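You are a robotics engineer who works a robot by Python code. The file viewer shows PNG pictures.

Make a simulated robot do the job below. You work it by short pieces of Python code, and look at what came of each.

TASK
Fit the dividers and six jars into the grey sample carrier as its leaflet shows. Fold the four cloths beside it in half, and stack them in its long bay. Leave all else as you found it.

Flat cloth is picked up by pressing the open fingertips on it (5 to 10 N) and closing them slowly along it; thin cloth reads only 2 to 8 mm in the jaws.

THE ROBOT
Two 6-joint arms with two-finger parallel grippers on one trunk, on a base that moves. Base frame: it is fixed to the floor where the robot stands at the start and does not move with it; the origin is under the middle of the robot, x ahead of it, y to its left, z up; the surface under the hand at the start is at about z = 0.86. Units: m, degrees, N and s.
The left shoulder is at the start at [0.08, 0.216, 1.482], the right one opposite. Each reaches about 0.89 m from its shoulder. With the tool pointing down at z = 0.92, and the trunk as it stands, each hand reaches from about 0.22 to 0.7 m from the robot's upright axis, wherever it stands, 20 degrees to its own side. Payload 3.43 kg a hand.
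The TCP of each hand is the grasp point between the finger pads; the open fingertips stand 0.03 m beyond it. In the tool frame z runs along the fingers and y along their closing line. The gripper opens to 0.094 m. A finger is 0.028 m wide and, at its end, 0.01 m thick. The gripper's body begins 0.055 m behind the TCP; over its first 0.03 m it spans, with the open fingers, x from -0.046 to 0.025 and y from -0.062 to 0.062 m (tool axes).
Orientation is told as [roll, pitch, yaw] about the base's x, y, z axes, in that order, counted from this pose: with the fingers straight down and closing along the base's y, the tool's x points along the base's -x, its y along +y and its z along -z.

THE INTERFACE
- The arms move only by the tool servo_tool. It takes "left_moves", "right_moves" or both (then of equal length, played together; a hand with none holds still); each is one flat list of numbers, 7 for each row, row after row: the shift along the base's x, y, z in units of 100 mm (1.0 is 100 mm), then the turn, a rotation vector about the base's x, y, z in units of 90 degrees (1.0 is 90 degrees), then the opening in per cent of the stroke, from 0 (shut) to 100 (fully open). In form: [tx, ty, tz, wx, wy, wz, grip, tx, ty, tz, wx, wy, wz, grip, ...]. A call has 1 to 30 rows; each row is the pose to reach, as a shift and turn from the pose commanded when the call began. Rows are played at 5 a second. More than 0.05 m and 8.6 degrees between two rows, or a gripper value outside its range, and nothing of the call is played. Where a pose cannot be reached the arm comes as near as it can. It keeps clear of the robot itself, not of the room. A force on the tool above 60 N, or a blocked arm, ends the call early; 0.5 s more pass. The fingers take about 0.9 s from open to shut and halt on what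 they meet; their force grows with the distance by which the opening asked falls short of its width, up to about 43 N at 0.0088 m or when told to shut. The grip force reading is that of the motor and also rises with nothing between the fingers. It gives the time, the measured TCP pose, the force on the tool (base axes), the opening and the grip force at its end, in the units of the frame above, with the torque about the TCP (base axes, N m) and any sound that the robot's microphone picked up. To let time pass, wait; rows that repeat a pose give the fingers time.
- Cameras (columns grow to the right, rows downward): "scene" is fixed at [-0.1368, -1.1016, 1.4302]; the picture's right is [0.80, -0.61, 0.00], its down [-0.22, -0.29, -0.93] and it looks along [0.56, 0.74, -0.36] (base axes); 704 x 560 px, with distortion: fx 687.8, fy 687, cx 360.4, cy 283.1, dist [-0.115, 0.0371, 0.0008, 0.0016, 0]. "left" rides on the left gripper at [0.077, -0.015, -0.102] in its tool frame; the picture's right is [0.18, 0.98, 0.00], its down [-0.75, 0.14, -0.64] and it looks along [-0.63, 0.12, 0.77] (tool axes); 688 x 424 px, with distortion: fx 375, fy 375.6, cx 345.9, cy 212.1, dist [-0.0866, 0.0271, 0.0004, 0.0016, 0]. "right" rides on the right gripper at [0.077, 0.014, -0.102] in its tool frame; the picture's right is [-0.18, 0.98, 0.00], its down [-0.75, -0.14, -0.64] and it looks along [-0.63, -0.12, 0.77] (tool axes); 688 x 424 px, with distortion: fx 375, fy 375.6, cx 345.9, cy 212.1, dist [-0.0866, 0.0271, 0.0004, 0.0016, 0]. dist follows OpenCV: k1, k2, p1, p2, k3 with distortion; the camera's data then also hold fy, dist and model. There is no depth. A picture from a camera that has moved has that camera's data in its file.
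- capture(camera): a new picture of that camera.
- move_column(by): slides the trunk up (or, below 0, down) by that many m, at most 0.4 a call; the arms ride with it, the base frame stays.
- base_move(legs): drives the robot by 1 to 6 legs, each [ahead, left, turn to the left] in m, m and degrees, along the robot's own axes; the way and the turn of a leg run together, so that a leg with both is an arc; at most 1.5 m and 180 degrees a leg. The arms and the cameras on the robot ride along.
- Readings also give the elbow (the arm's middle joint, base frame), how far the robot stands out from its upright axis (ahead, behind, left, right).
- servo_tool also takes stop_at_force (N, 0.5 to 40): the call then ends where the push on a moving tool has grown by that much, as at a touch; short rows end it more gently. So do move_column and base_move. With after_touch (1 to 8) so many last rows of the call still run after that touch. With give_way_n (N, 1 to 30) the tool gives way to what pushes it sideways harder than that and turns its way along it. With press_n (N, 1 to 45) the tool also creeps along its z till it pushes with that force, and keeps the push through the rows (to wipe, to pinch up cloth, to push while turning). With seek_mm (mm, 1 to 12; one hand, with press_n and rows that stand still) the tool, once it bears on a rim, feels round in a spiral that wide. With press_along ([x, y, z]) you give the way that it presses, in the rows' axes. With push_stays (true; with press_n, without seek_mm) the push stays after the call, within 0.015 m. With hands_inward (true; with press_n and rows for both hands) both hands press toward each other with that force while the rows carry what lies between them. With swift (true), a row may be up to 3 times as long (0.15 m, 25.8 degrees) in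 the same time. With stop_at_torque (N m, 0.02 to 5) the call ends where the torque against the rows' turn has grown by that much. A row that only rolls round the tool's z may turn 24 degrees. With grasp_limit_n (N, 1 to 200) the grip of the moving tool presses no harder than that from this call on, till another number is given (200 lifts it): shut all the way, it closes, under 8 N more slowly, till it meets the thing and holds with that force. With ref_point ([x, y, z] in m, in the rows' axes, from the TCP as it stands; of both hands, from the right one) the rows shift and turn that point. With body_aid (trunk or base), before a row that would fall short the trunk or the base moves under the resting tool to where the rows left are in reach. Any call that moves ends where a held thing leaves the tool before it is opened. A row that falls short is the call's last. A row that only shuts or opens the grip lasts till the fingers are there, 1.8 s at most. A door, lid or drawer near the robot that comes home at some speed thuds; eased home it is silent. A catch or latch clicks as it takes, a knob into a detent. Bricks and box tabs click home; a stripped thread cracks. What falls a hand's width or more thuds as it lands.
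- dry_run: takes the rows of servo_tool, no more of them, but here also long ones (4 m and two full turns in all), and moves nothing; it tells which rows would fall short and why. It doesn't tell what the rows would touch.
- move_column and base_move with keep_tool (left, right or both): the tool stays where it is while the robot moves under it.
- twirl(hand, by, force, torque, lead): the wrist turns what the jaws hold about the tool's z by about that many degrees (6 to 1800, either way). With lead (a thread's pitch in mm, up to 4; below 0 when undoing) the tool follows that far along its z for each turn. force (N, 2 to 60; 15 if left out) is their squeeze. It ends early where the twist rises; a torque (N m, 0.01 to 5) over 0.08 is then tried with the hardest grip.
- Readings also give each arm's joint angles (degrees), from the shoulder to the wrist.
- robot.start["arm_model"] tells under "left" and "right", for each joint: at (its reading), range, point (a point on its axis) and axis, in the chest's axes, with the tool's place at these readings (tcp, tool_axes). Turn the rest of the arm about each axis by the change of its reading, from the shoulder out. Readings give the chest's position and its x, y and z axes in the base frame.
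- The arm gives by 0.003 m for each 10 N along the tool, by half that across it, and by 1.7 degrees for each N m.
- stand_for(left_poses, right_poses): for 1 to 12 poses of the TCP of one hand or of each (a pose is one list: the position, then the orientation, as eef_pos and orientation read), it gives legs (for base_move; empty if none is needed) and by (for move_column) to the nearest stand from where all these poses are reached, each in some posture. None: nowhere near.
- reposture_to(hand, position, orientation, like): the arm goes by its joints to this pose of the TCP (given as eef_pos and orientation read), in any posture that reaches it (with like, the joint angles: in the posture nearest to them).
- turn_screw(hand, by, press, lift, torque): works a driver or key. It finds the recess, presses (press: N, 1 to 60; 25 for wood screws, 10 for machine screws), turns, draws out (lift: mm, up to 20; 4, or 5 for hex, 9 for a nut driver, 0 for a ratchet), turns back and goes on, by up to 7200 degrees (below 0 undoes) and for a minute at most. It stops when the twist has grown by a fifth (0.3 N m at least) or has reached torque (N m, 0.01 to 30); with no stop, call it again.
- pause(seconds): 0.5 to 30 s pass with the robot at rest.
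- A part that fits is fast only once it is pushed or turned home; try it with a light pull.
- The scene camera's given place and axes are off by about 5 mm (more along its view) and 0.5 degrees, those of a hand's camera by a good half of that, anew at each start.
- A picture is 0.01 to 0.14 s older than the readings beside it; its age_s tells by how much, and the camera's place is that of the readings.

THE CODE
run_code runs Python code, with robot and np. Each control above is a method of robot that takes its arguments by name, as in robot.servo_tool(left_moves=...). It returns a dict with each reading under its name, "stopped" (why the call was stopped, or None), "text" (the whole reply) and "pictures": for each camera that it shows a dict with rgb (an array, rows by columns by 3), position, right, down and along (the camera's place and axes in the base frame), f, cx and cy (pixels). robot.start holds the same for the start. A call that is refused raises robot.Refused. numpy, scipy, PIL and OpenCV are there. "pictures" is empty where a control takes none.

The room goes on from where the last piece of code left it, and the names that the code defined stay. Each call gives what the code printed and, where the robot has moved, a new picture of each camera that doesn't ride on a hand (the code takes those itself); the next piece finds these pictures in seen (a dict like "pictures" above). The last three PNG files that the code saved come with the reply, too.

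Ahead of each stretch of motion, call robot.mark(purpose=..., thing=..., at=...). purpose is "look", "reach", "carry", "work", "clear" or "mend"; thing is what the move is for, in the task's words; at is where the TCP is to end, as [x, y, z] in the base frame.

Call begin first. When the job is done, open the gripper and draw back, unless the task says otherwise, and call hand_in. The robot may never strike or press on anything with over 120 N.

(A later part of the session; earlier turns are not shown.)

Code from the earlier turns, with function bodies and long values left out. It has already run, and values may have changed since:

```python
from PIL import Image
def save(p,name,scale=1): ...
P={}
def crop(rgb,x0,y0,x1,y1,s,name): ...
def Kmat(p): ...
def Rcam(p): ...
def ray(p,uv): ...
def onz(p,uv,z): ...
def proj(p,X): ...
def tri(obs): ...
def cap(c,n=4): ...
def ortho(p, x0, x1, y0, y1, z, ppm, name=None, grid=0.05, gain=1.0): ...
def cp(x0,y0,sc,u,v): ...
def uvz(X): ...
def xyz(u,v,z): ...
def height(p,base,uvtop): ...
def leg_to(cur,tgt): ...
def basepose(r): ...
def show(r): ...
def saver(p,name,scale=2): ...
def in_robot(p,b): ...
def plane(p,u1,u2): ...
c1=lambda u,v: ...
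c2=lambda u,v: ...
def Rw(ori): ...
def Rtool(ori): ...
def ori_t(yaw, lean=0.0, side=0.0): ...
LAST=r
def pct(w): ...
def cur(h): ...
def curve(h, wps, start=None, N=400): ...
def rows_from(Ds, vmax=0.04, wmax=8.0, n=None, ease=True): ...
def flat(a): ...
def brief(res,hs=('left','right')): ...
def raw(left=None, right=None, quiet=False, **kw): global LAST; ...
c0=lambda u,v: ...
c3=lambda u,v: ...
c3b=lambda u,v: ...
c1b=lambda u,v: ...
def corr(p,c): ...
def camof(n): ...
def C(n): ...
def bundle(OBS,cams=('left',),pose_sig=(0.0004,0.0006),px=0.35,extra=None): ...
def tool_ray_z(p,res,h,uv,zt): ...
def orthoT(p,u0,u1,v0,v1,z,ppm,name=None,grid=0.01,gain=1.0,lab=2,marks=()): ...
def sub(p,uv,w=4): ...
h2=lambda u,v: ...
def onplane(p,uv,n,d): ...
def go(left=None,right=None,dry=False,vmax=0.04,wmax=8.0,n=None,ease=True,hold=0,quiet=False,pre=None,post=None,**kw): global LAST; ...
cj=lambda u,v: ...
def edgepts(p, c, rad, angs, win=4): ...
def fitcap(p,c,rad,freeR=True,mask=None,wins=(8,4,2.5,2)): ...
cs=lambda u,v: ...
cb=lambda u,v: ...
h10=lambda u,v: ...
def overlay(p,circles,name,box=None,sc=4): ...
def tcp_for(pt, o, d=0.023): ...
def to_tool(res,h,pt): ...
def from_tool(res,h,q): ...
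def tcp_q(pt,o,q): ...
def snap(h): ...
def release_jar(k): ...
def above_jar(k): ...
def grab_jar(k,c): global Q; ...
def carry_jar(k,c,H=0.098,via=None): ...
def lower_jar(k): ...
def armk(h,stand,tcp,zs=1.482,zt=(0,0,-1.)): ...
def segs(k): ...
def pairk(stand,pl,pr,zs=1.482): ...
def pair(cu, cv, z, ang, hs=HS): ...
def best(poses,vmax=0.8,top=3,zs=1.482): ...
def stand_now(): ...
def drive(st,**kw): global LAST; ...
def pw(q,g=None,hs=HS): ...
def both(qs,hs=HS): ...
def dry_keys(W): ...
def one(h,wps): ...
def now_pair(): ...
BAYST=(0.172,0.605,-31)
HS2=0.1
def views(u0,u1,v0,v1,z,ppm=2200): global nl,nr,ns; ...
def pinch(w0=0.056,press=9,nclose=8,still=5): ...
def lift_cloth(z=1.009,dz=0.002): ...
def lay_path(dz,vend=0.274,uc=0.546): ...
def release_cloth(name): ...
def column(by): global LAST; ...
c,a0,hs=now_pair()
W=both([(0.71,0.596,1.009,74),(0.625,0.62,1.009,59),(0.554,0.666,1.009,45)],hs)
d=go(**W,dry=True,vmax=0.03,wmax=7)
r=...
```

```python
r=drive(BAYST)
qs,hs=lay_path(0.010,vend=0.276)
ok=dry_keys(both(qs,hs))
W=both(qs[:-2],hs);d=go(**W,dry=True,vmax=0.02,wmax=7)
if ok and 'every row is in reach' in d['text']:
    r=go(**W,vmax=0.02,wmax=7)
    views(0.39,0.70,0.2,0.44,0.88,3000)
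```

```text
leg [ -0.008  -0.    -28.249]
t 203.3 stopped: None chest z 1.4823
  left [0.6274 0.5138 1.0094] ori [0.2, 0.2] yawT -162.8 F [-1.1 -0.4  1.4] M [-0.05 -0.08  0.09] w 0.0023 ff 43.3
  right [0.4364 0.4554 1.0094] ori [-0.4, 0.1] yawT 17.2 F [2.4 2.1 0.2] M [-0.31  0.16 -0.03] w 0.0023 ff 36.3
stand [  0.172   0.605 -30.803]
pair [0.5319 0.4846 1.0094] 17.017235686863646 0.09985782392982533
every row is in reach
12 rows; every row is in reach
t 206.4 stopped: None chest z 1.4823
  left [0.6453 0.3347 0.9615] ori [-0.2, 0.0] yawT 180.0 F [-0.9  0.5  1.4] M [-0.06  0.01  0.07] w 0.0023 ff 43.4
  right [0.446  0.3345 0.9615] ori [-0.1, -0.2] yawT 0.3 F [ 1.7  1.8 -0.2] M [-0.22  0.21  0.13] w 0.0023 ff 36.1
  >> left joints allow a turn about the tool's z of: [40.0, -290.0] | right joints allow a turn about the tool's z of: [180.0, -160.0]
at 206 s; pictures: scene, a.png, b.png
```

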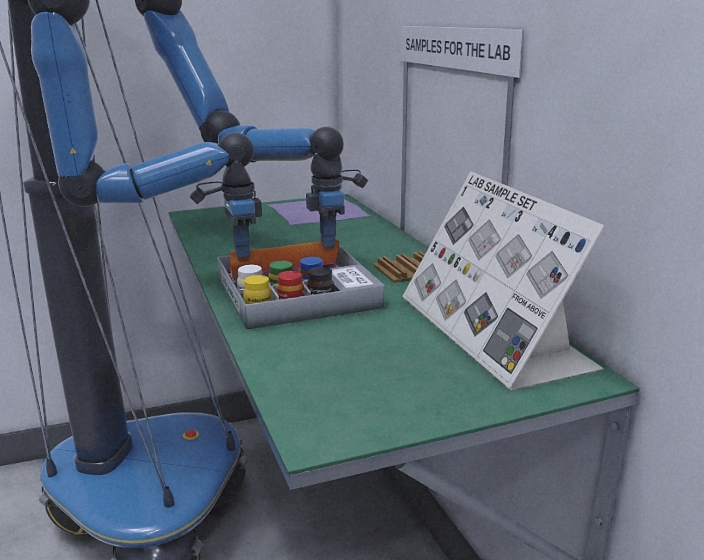

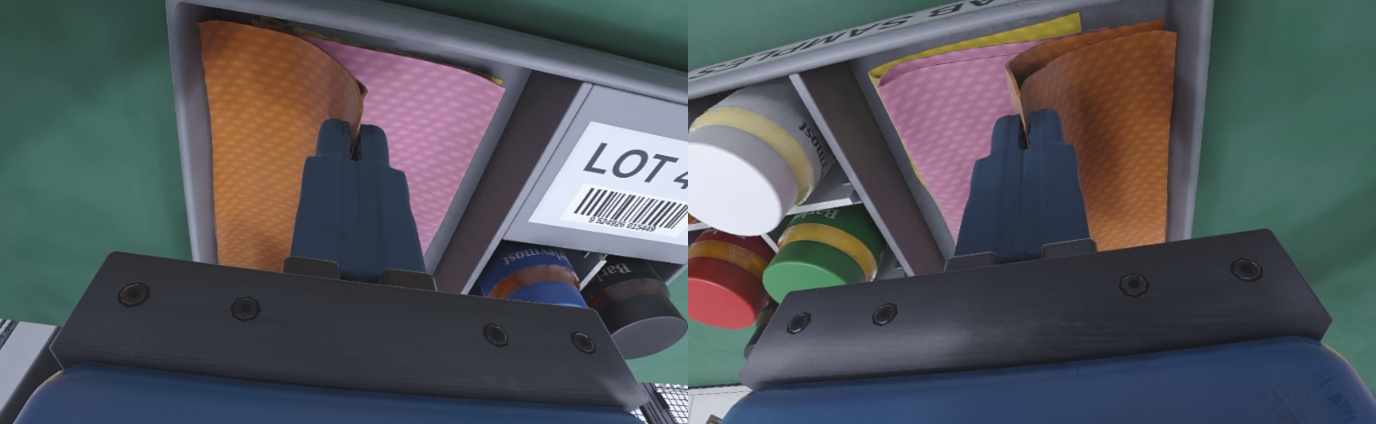

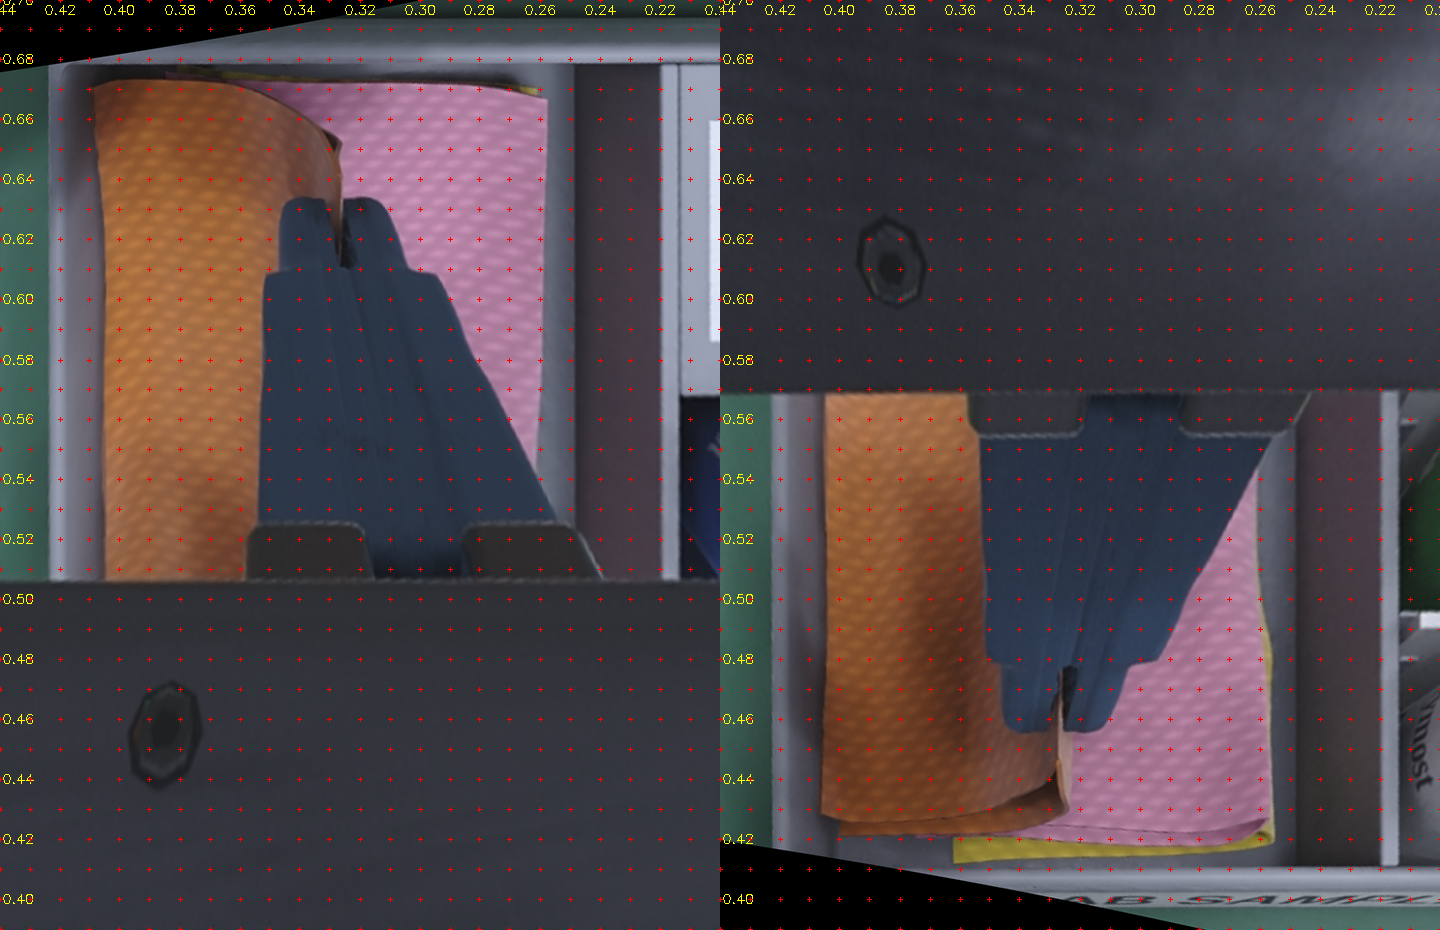

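```python
W=both([(0.546,0.30,0.94,0),(0.546,0.276,0.921,0)],hs)
d=go(**W,dry=True,vmax=0.014)
if 'every row is in reach' in d['text']:
    r=go(**W,vmax=0.014)
    views(0.39,0.70,0.2,0.44,0.882,3000)
```

```text
7 rows; every row is in reach
t 208.8 stopped: None chest z 1.4823
  left [0.6459 0.2763 0.9215] ori [0.2, 0.1] yawT 180.1 F [-3.2 -0.7  3.1] M [ 0.11 -0.11  0.1 ] w 0.0023 ff 43.2
  right [0.4458 0.2755 0.9215] ori [0.1, 0.2] yawT -0.1 F [ 3.3 -0.6 -2.5] M [0.05 0.3  0.25] w 0.0023 ff 35.7
  >> left joints allow a turn about the tool's z of: [50.0, -290.0] | right joints allow a turn about the tool's z of: [190.0, -150.0]
at 209 s; pictures: scene, a.png, b.png
```

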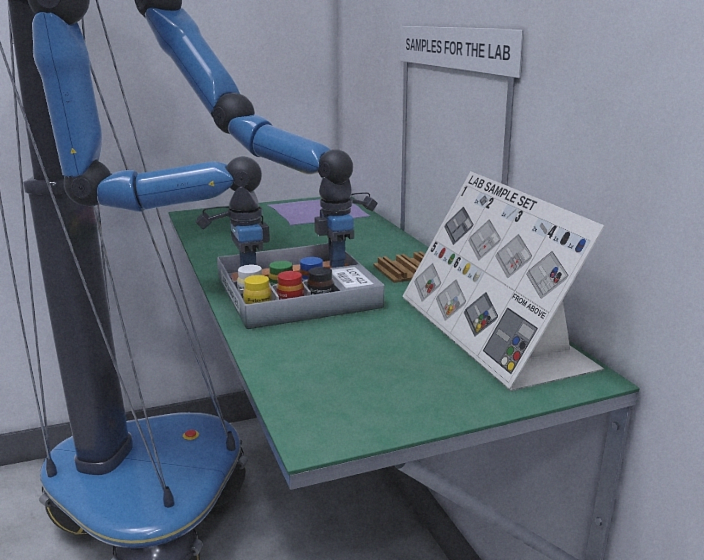

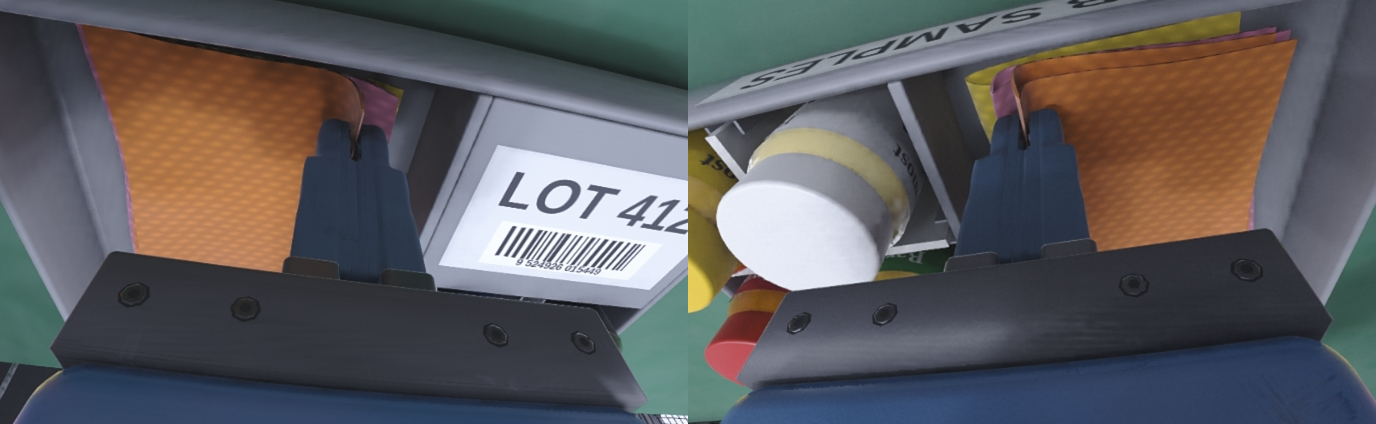

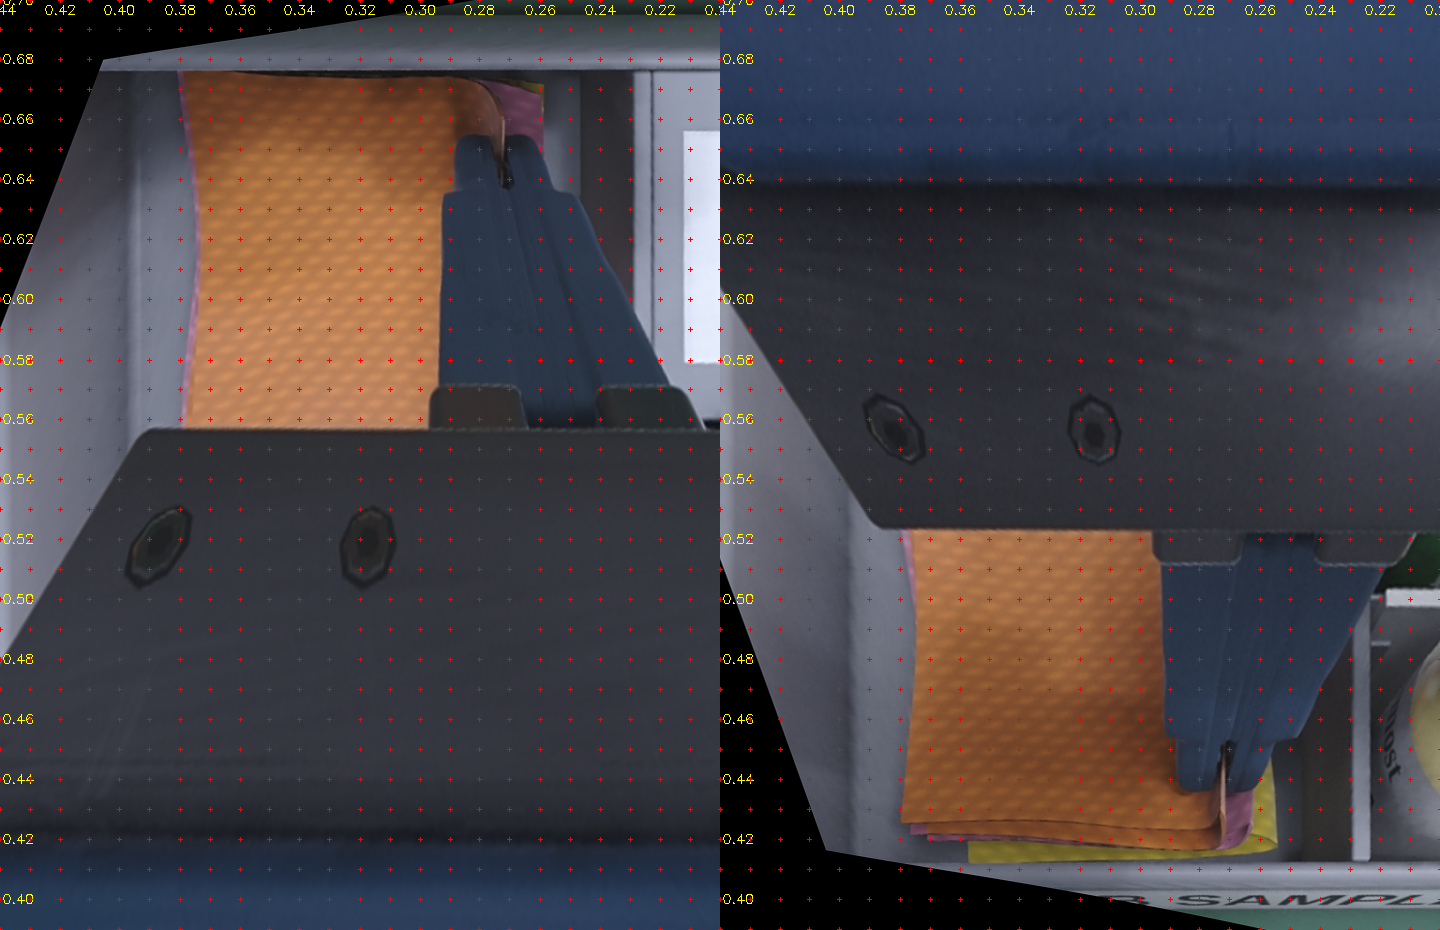

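```python
r=release_cloth('orange')
views(0.39,0.70,0.2,0.44,0.884,3000)
cpu=(0.792,0.882);apu=91.7
for st in [(0.176,0.77,7),(0.176,0.78,6)]:
    print(pairk(st,*pair(*cpu,0.891,apu,HS2),1.442))
```

```text
t 211.1 stopped: None chest z 1.4823
  left [0.6464 0.2764 1.0008] ori [0.2, 0.1] yawT 180.1 F [0.2 0.2 1. ] M [-0.12 -0.09  0.04] w 0.0164 ff 0.1
  right [0.4455 0.2756 0.9997] ori [0.0, 0.1] yawT -0.2 F [ 3.7 -0.3 -1.1] M [ 0.06  0.59 -0.02] w 0.0164 ff 0.1
  >> left joints allow a turn about the tool's z of: [50.0, -290.0] | right joints allow a turn about the tool's z of: [190.0, -150.0]
(np.float64(0.6847980683599486), {'DL': np.float64(0.6583040386328011), 'DR': np.float64(0.6557371051581571), 'j4': np.float64(45.685051216537445), 'j6': np.float64(82.55608906998995), 'eld': np.float64(0.35041217133002955), 'sep': np.float64(0.2000000000000001), 'dirL': np.float64(-1.2160768593882798), 'dirR': np.float64(22.859305247792843), 'rL': np.float64(0.5600430405605059), 'rR': np.float64(0.5570234744435821)})
(np.float64(0.8049712636874762), {'DL': np.float64(0.6552177635696219), 'DR': np.float64(0.6559005747262505), 'j4': np.float64(45.98968290968074), 'j6': np.float64(82.69098344651223), 'eld': np.float64(0.3503726464171749), 'sep': np.float64(0.2000000000000001), 'dirL': np.float64(-2.1551973870378647), 'dirR': np.float64(21.940498646819044), 'rL': np.float64(0.556412003552383), 'rR': np.float64(0.557215904229434)})
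at 211 s; pictures: scene, a.png, b.png
```

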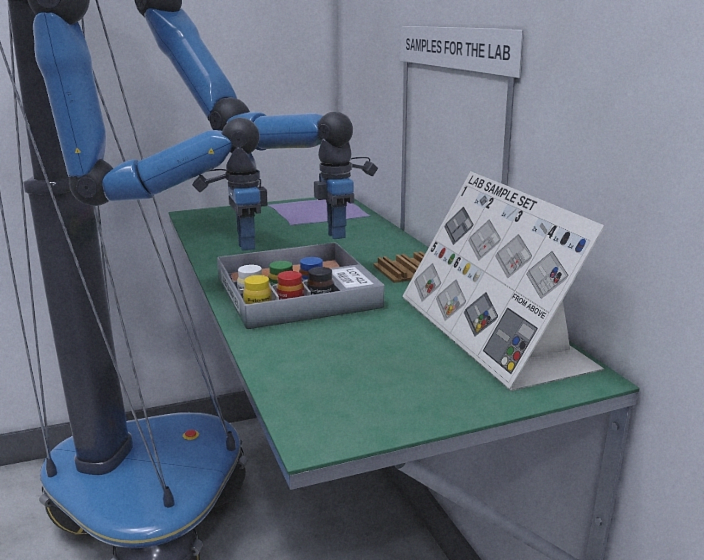

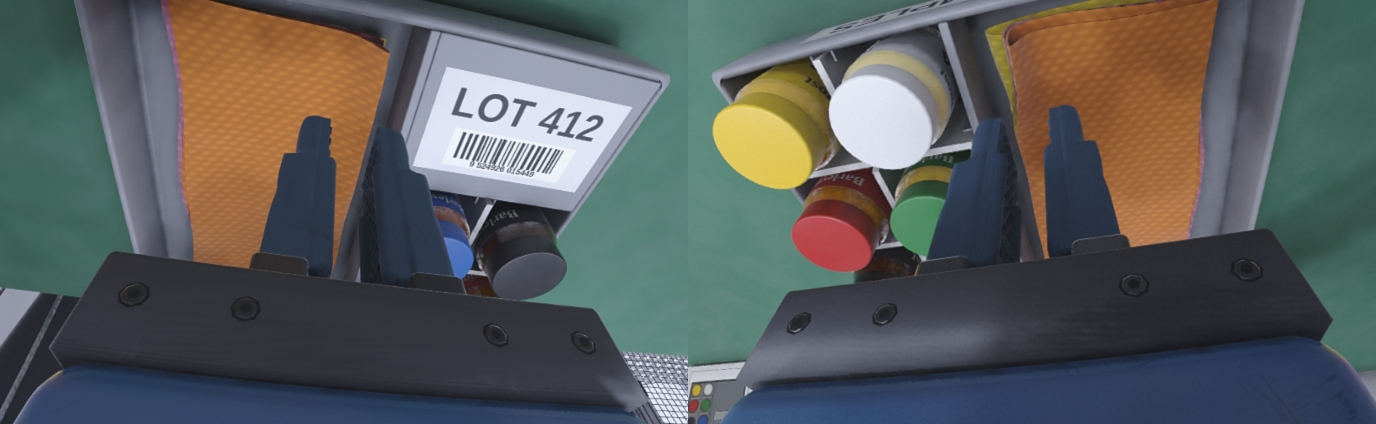

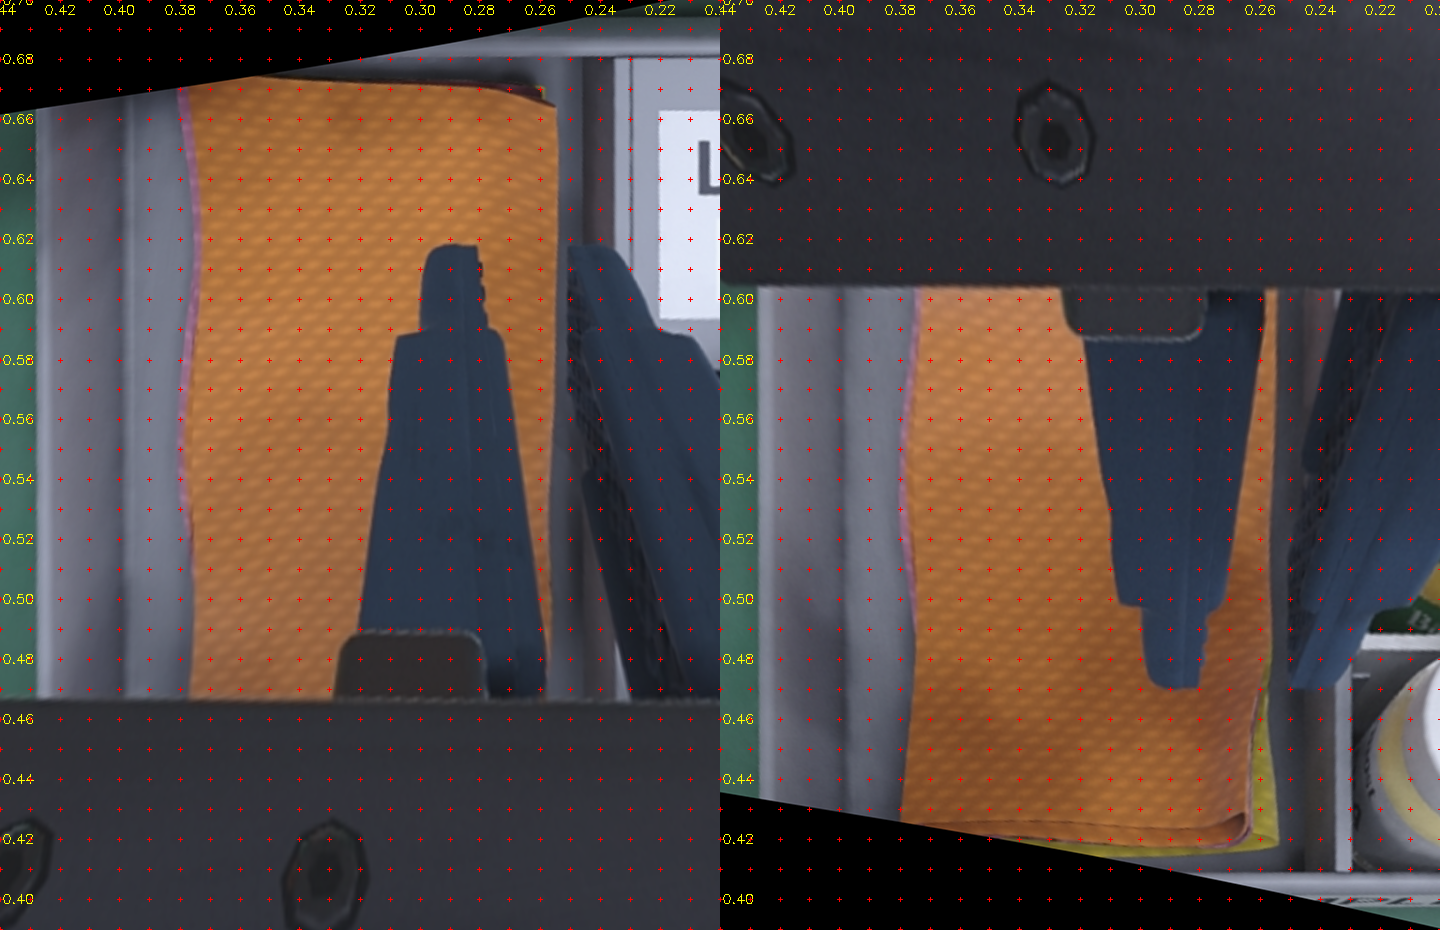

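```python
robot.mark(purpose='reach',thing='purple cloth',at=list(xyz(0.789,0.982,0.892)))
r=drive((0.176,0.775,6.5))
assert r['stopped'] is None
W=both([(0.735,0.82,0.985,66,pct(0.04)),(*cpu,0.955,apu,pct(0.056))],HS2)
d=go(**W,dry=True)
print(pairk(stand_now(),*pair(*cpu,0.891,apu,HS2),1.442))
if 'every row is in reach' in d['text']:
    r=go(**W)
    r=column(-0.04)
    views(0.63,0.96,0.715,1.055,0.8635)
```

```text
leg [-0.032  0.17  37.271]
t 213.5 stopped: None chest z 1.4823
  left [0.7527 0.7988 0.9997] ori [0.1, 0.1] yawT -142.7 F [-0.2  0.8  1. ] M [-0.14  0.04  0.04] w 0.0164 ff 0.1
  right [0.5934 0.6764 0.999 ] ori [0.2, 0.1] yawT 37.1 F [ 1.5  1.2 -0.4] M [-0.13  0.25 -0.04] w 0.0164 ff 0.0
stand [0.177 0.772 6.449]
8 rows; every row is in reach
(np.float64(0.7809729847009284), {'DL': np.float64(0.6558927492756893), 'DR': np.float64(0.6563805403059815), 'j4': np.float64(45.59322417610155), 'j6': np.float64(82.51537085140471), 'eld': np.float64(0.35001550659944886), 'sep': np.float64(0.2000000000000001), 'dirL': np.float64(-1.3775210749375901), 'dirR': np.float64(22.712504382551163), 'rL': np.float64(0.5572066928460411), 'rR': np.float64(0.5577807935850537)})
t 215.5 stopped: None chest z 1.4823
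  left [0.7891 0.9836 0.9552] ori [0.0, -0.2] yawT -88.2 F [-0.8 -0.6  3.6] M [ 0.15 -0.16 -0.07] w 0.0543 ff 0.0
  right [0.7949 0.7842 0.956 ] ori [0.2, 0.0] yawT 91.8 F [ 2.2  0.6 -2.3] M [-0.23  0.22  0.06] w 0.0543 ff 0.0
  >> left joints allow a turn about the tool's z of: [80.0, -260.0] | right joints allow a turn about the tool's z of: [240.0, -100.0]
t 216.6 stopped: None chest z 1.442
  left [0.7884 0.9845 0.9159] ori [0.0, -0.2] yawT -88.2 F [-1.6 -1.2  2.1] M [ 0.25 -0.36  0.01] w 0.0543 ff 0.0
  right [0.7943 0.784  0.9165] ori [0.1, 0.0] yawT 91.6 F [2.8 0.7 0.2] M [-0.12  0.37 -0.04] w 0.0543 ff 0.1
at 217 s; pictures: scene, a.png, b.png
```

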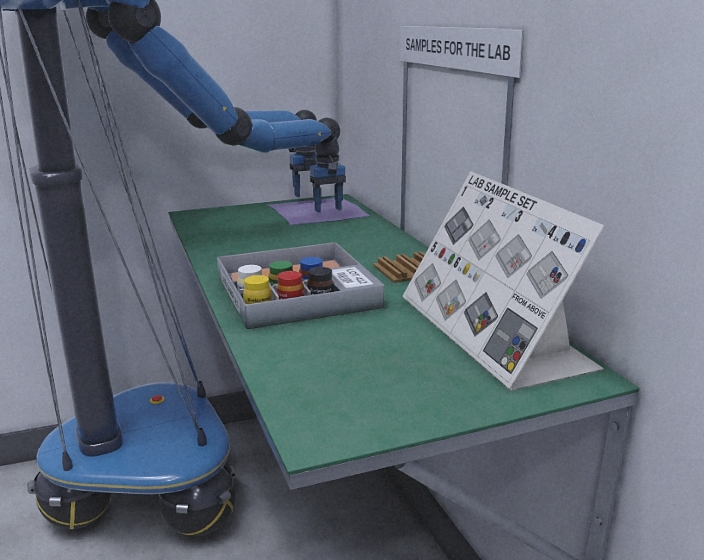

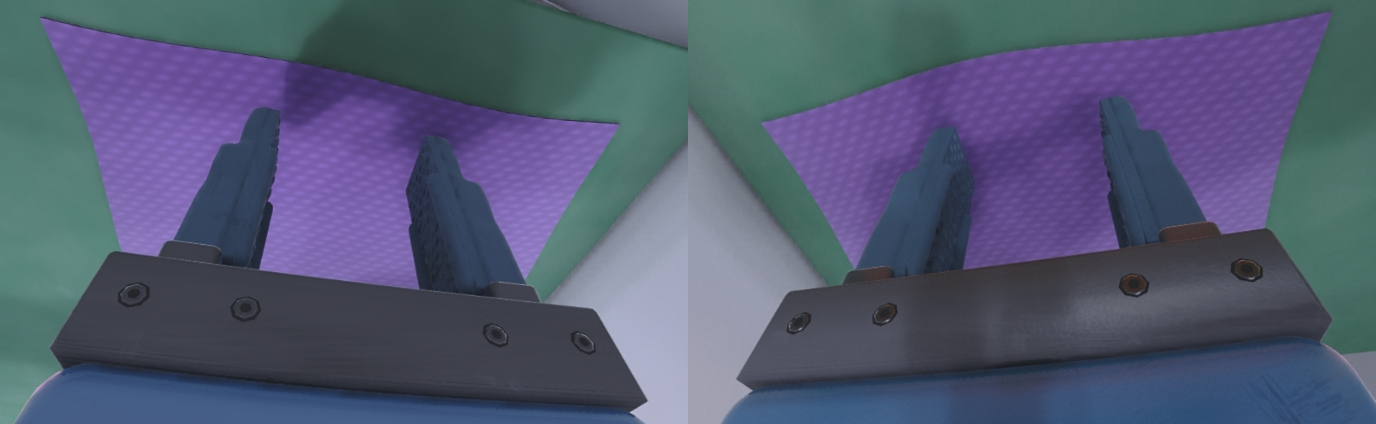

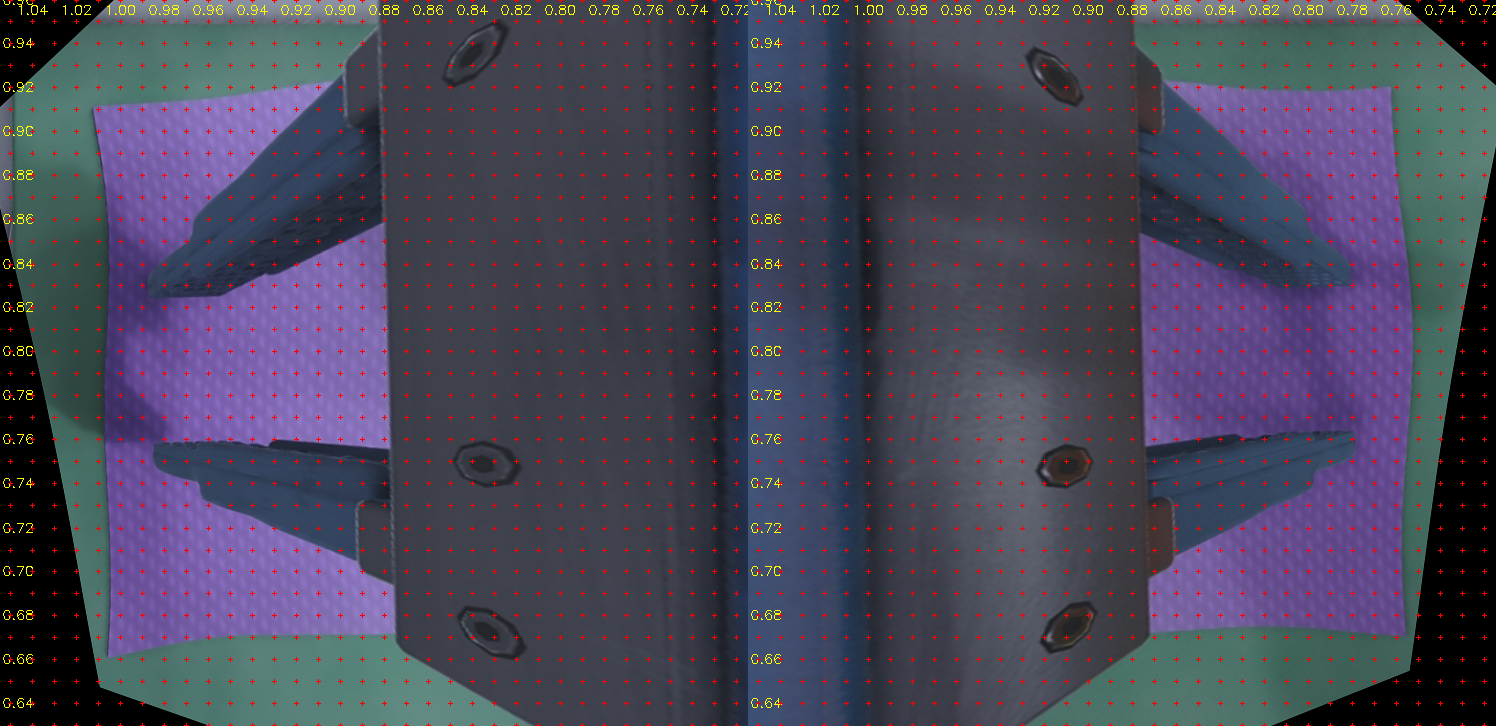

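```python
r=go(**both([(0.7915,0.8815,0.896,91.7)],HS2),vmax=0.012)
robot.mark(purpose='work',thing='purple cloth',at=list(xyz(0.7885,0.9815,0.892)))
r=pinch()
views(0.63,0.96,0.715,1.055,0.8635)
```

```text
t 217.6 stopped: None chest z 1.442
  left [0.7884 0.9805 0.8951] ori [0.1, 0.3] yawT -88.2 F [-1.9 -0.2  2.7] M [ 0.01 -0.33  0.09] w 0.0543 ff 0.3
  right [0.7943 0.7814 0.8945] ori [-0.2, 0.2] yawT 91.6 F [ 2.   1.7 -0.8] M [-0.32  0.33  0.09] w 0.0543 ff 0.0
  >> left joints allow a turn about the tool's z of: [80.0, -250.0] | right joints allow a turn about the tool's z of: [240.0, -100.0]
t 221.7 stopped: None chest z 1.4421
  left [0.7885 0.9806 0.8917] ori [0.4, 0.2] yawT -88.6 F [-1.1 -0.7  8.9] M [ 0.2  -0.08  0.01] w 0.0023 ff 32.0
  right [0.7946 0.7822 0.8915] ori [-0.4, 0.2] yawT 91.6 F [ 1.1  2.6 10. ] M [-0.21  0.47  0.07] w 0.0023 ff 34.9
  >> left joints allow a turn about the tool's z of: [80.0, -250.0] | right joints allow a turn about the tool's z of: [240.0, -100.0]
at 222 s; pictures: scene, a.png, b.png
```

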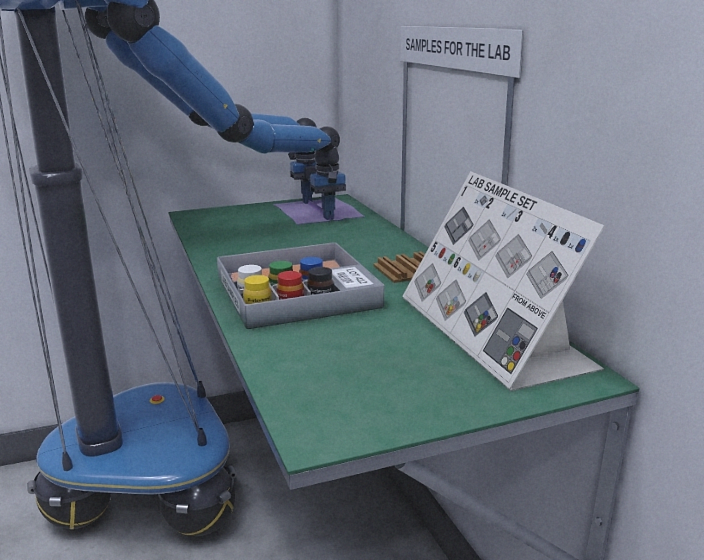

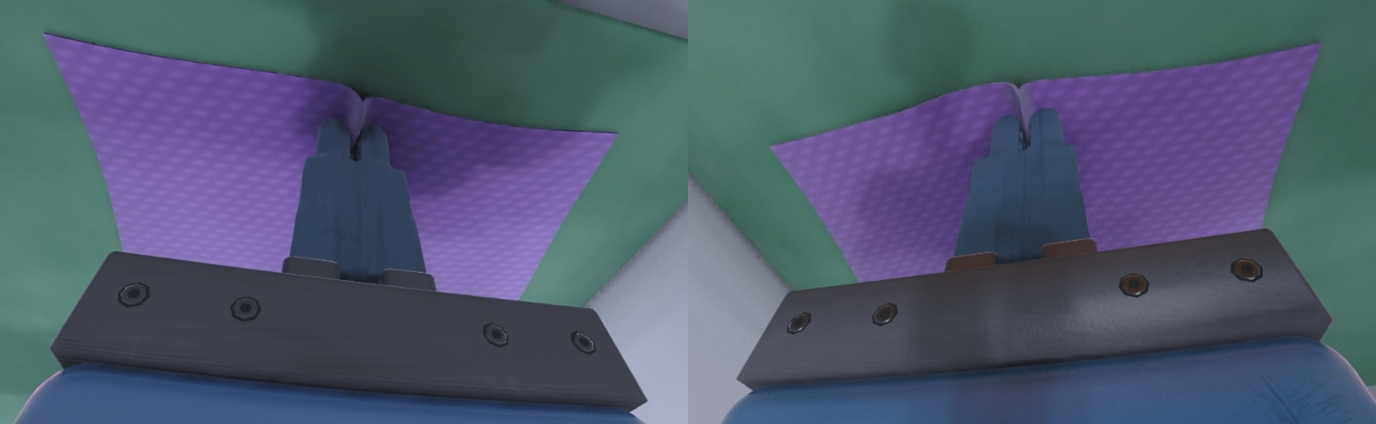

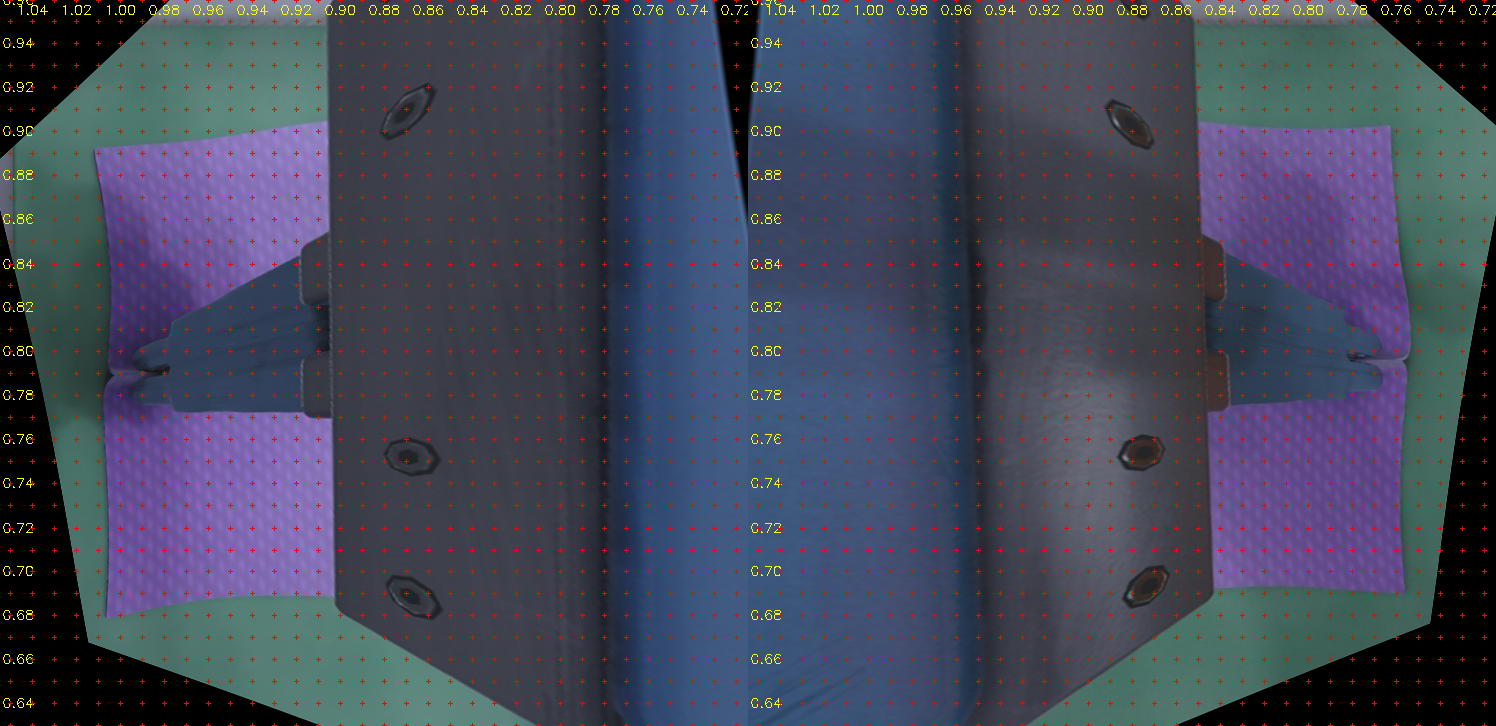

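```python
robot.mark(purpose='work',thing='purple cloth',at=list(xyz(0.7885,0.9806,1.009)))
r=column(0.04)
r=lift_cloth(dz=0.001)
assert min(r['left_gripper_width'],r['right_gripper_width'])>0.0015
c,a0,hs=now_pair();print(c,a0,hs)
robot.mark(purpose='carry',thing='purple cloth',at=list(xyz(0.646,0.277,0.928)))
W=both([(0.705,0.886,1.009,79),(0.62,0.89,1.009,67),(0.536,0.895,1.009,54.5)],hs)
d=go(**W,dry=True,vmax=0.03,wmax=7)
if 'every row is in reach' in d['text']:
    r=go(**W,vmax=0.03,wmax=7)
    nl=snap('left');nr=snap('right');Image.fromarray(np.hstack([P[nl]['rgb'],P[nr]['rgb']])).save('c.png')
```

```text
t 222.8 stopped: None chest z 1.482
  left [0.7889 0.9809 0.9262] ori [0.1, 0.0] yawT -88.5 F [-0.4 -1.5  1.8] M [ 0.11 -0.08 -0.03] w 0.0023 ff 32.3
  right [0.7946 0.7817 0.9246] ori [0.0, 0.1] yawT 91.7 F [ 1.   2.4 -3.1] M [-0.21  0.2   0.  ] w 0.0023 ff 35.5
t 224.8 stopped: None chest z 1.482
  left [0.7884 0.981  1.0105] ori [0.1, 0.0] yawT -88.5 F [-0.  -1.4  0.6] M [ 0.04 -0.03  0.02] w 0.0023 ff 32.1
  right [0.7948 0.7816 1.0109] ori [-0.1, 0.1] yawT 91.7 F [ 2.4  3.6 -1. ] M [-0.41  0.45 -0.06] w 0.0023 ff 35.4
  >> left joints allow a turn about the tool's z of: [80.0, -250.0] | right joints allow a turn about the tool's z of: [240.0, -100.0]
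[0.7916 0.8813 1.0107] 91.84585161982788 0.09975755610478841
12 rows; every row is in reach
t 227.8 stopped: None chest z 1.482
  left [0.5937 0.9761 1.0088] ori [0.0, 0.1] yawT -125.3 F [-0.6  0.5  2.4] M [-0.22  0.09  0.09] w 0.0023 ff 32.4
  right [0.4776 0.8133 1.0094] ori [-0.1, 0.0] yawT 54.5 F [0.2 4.1 0. ] M [-0.38  0.   -0.01] w 0.0023 ff 35.3
  >> left joints allow a turn about the tool's z of: [50.0, -290.0] | right joints allow a turn about the tool's z of: [170.0, -160.0]
at 229 s; pictures: scene, c.png
```

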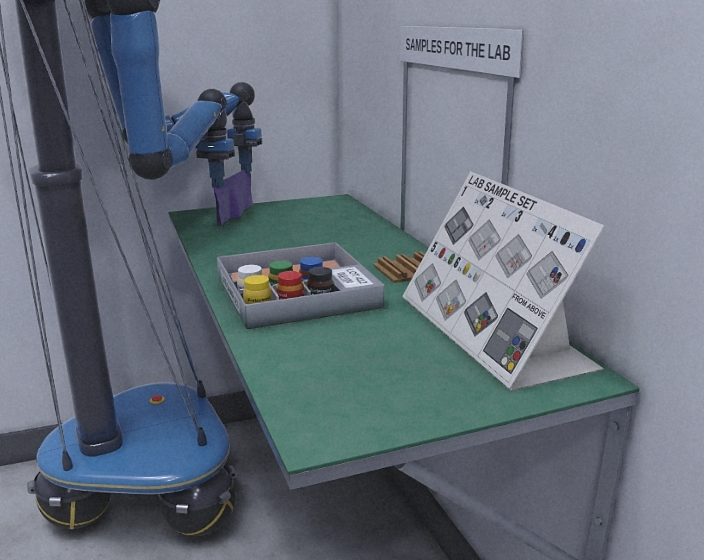

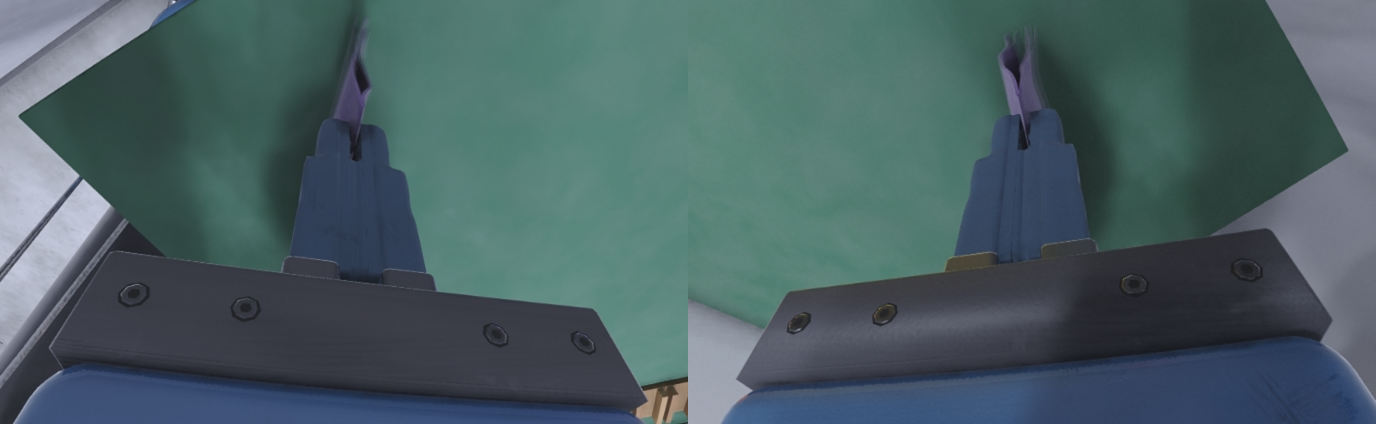

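```python
r=drive(BAYST)
qs,hs=lay_path(0.016,vend=0.277)
ok=dry_keys(both(qs,hs))
W=both(qs[:-2],hs);d=go(**W,dry=True,vmax=0.02,wmax=7)
if ok and 'every row is in reach' in d['text']:
    r=go(**W,vmax=0.02,wmax=7)
    views(0.39,0.70,0.2,0.44,0.884,3000)
```

```text
leg [  0.033  -0.17  -37.436]
t 231.1 stopped: None chest z 1.482
  left [0.6321 0.5235 1.009 ] ori [0.1, 0.0] yawT -161.5 F [-1.5 -2.   1.3] M [ 0.15 -0.01  0.11] w 0.0023 ff 32.5
  right [0.4425 0.4614 1.0091] ori [-0.2, 0.1] yawT 18.4 F [ 2.   2.6 -2. ] M [-0.29  0.07 -0.03] w 0.0023 ff 35.6
stand [  0.177   0.609 -29.778]
pair [0.5373 0.4925 1.0091] 18.138350791057732 0.09975134084311854
every row is in reach
12 rows; every row is in reach
t 234.3 stopped: None chest z 1.482
  left [0.6446 0.3342 0.9666] ori [-0.1, 0.0] yawT 180.1 F [-2.4 -0.3  2.4] M [-0.18 -0.15  0.12] w 0.0023 ff 32.3
  right [0.4454 0.3334 0.9665] ori [0.0, -0.2] yawT 0.0 F [ 3.1  2.  -1.1] M [-0.31  0.24  0.1 ] w 0.0023 ff 35.8
  >> left joints allow a turn about the tool's z of: [40.0, -290.0] | right joints allow a turn about the tool's z of: [180.0, -160.0]
at 234 s; pictures: scene, a.png, b.png
```

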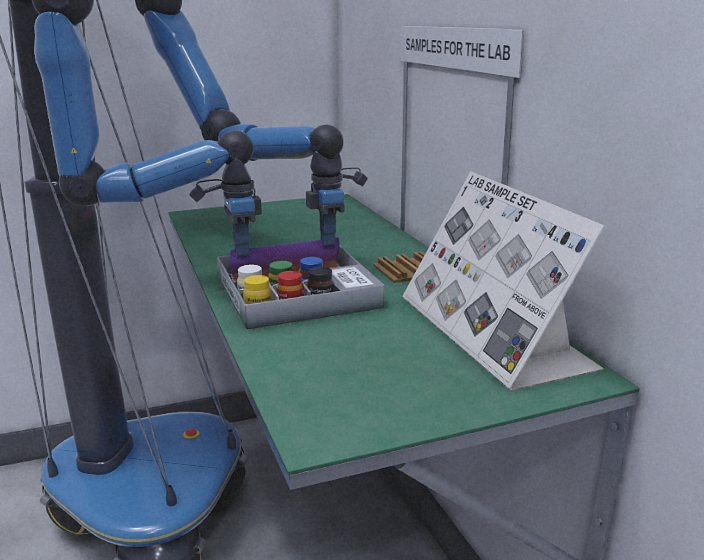

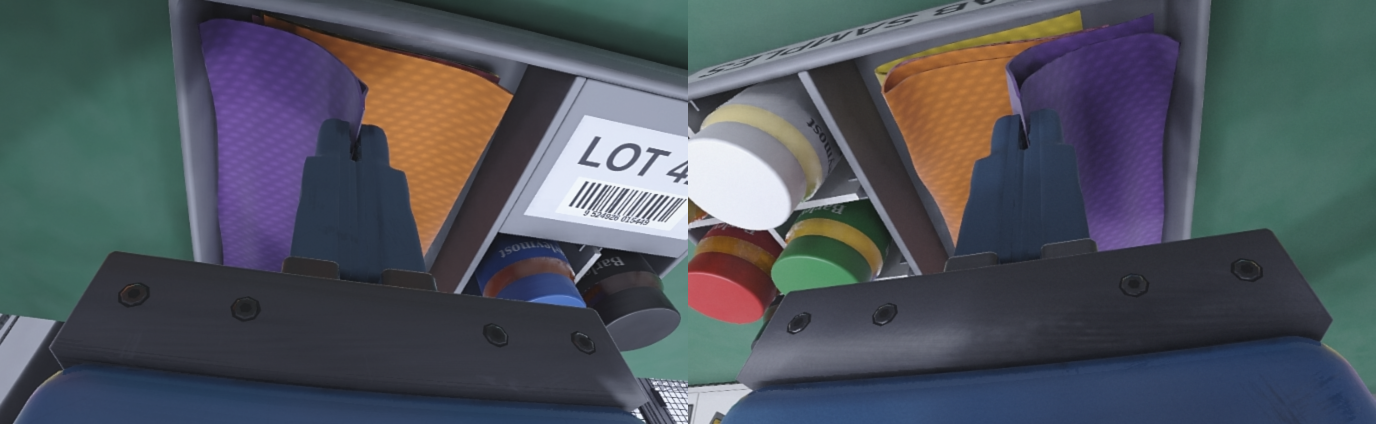

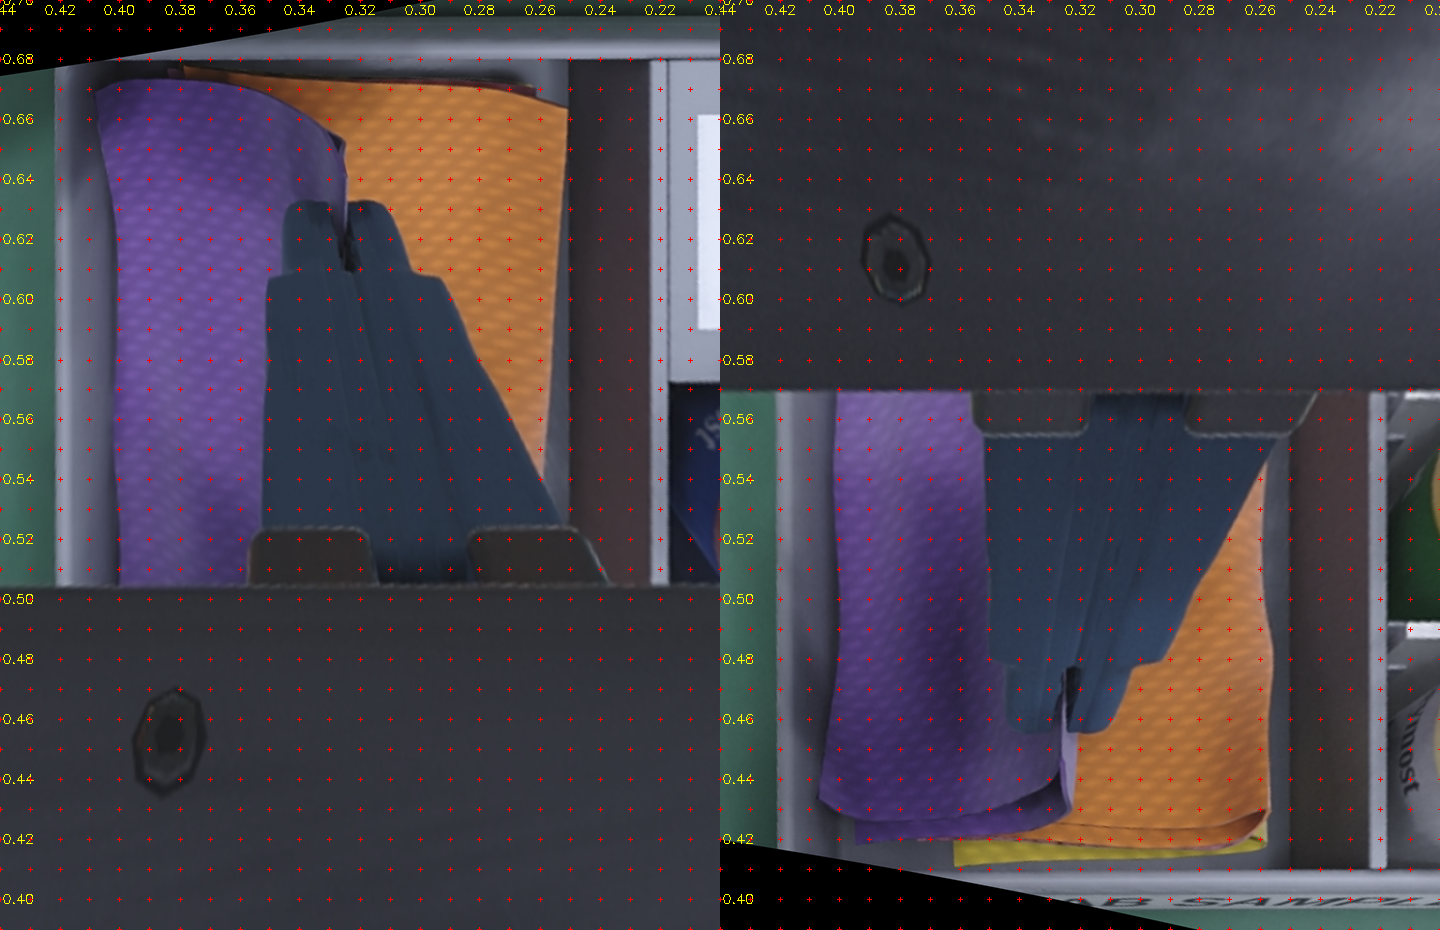

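```python
W=both([(0.546,0.30,0.944,0),(0.546,0.2755,0.925,0)],hs)
d=go(**W,dry=True,vmax=0.014)
if 'every row is in reach' in d['text']:
    r=go(**W,vmax=0.014)
    views(0.39,0.70,0.2,0.44,0.884,3000)
```

```text
7 rows; every row is in reach
t 236.2 stopped: None chest z 1.482
  left [0.6456 0.2751 0.9247] ori [-0.2, 0.0] yawT 180.1 F [-1.4  0.7  2.1] M [0.03 0.07 0.17] w 0.0023 ff 32.1
  right [0.4463 0.2752 0.9245] ori [0.0, -0.2] yawT 0.0 F [2.7 0.6 0.2] M [-0.06  0.36  0.12] w 0.0023 ff 35.5
  >> left joints allow a turn about the tool's z of: [50.0, -290.0] | right joints allow a turn about the tool's z of: [190.0, -150.0]
at 236 s; pictures: scene, a.png, b.png
```

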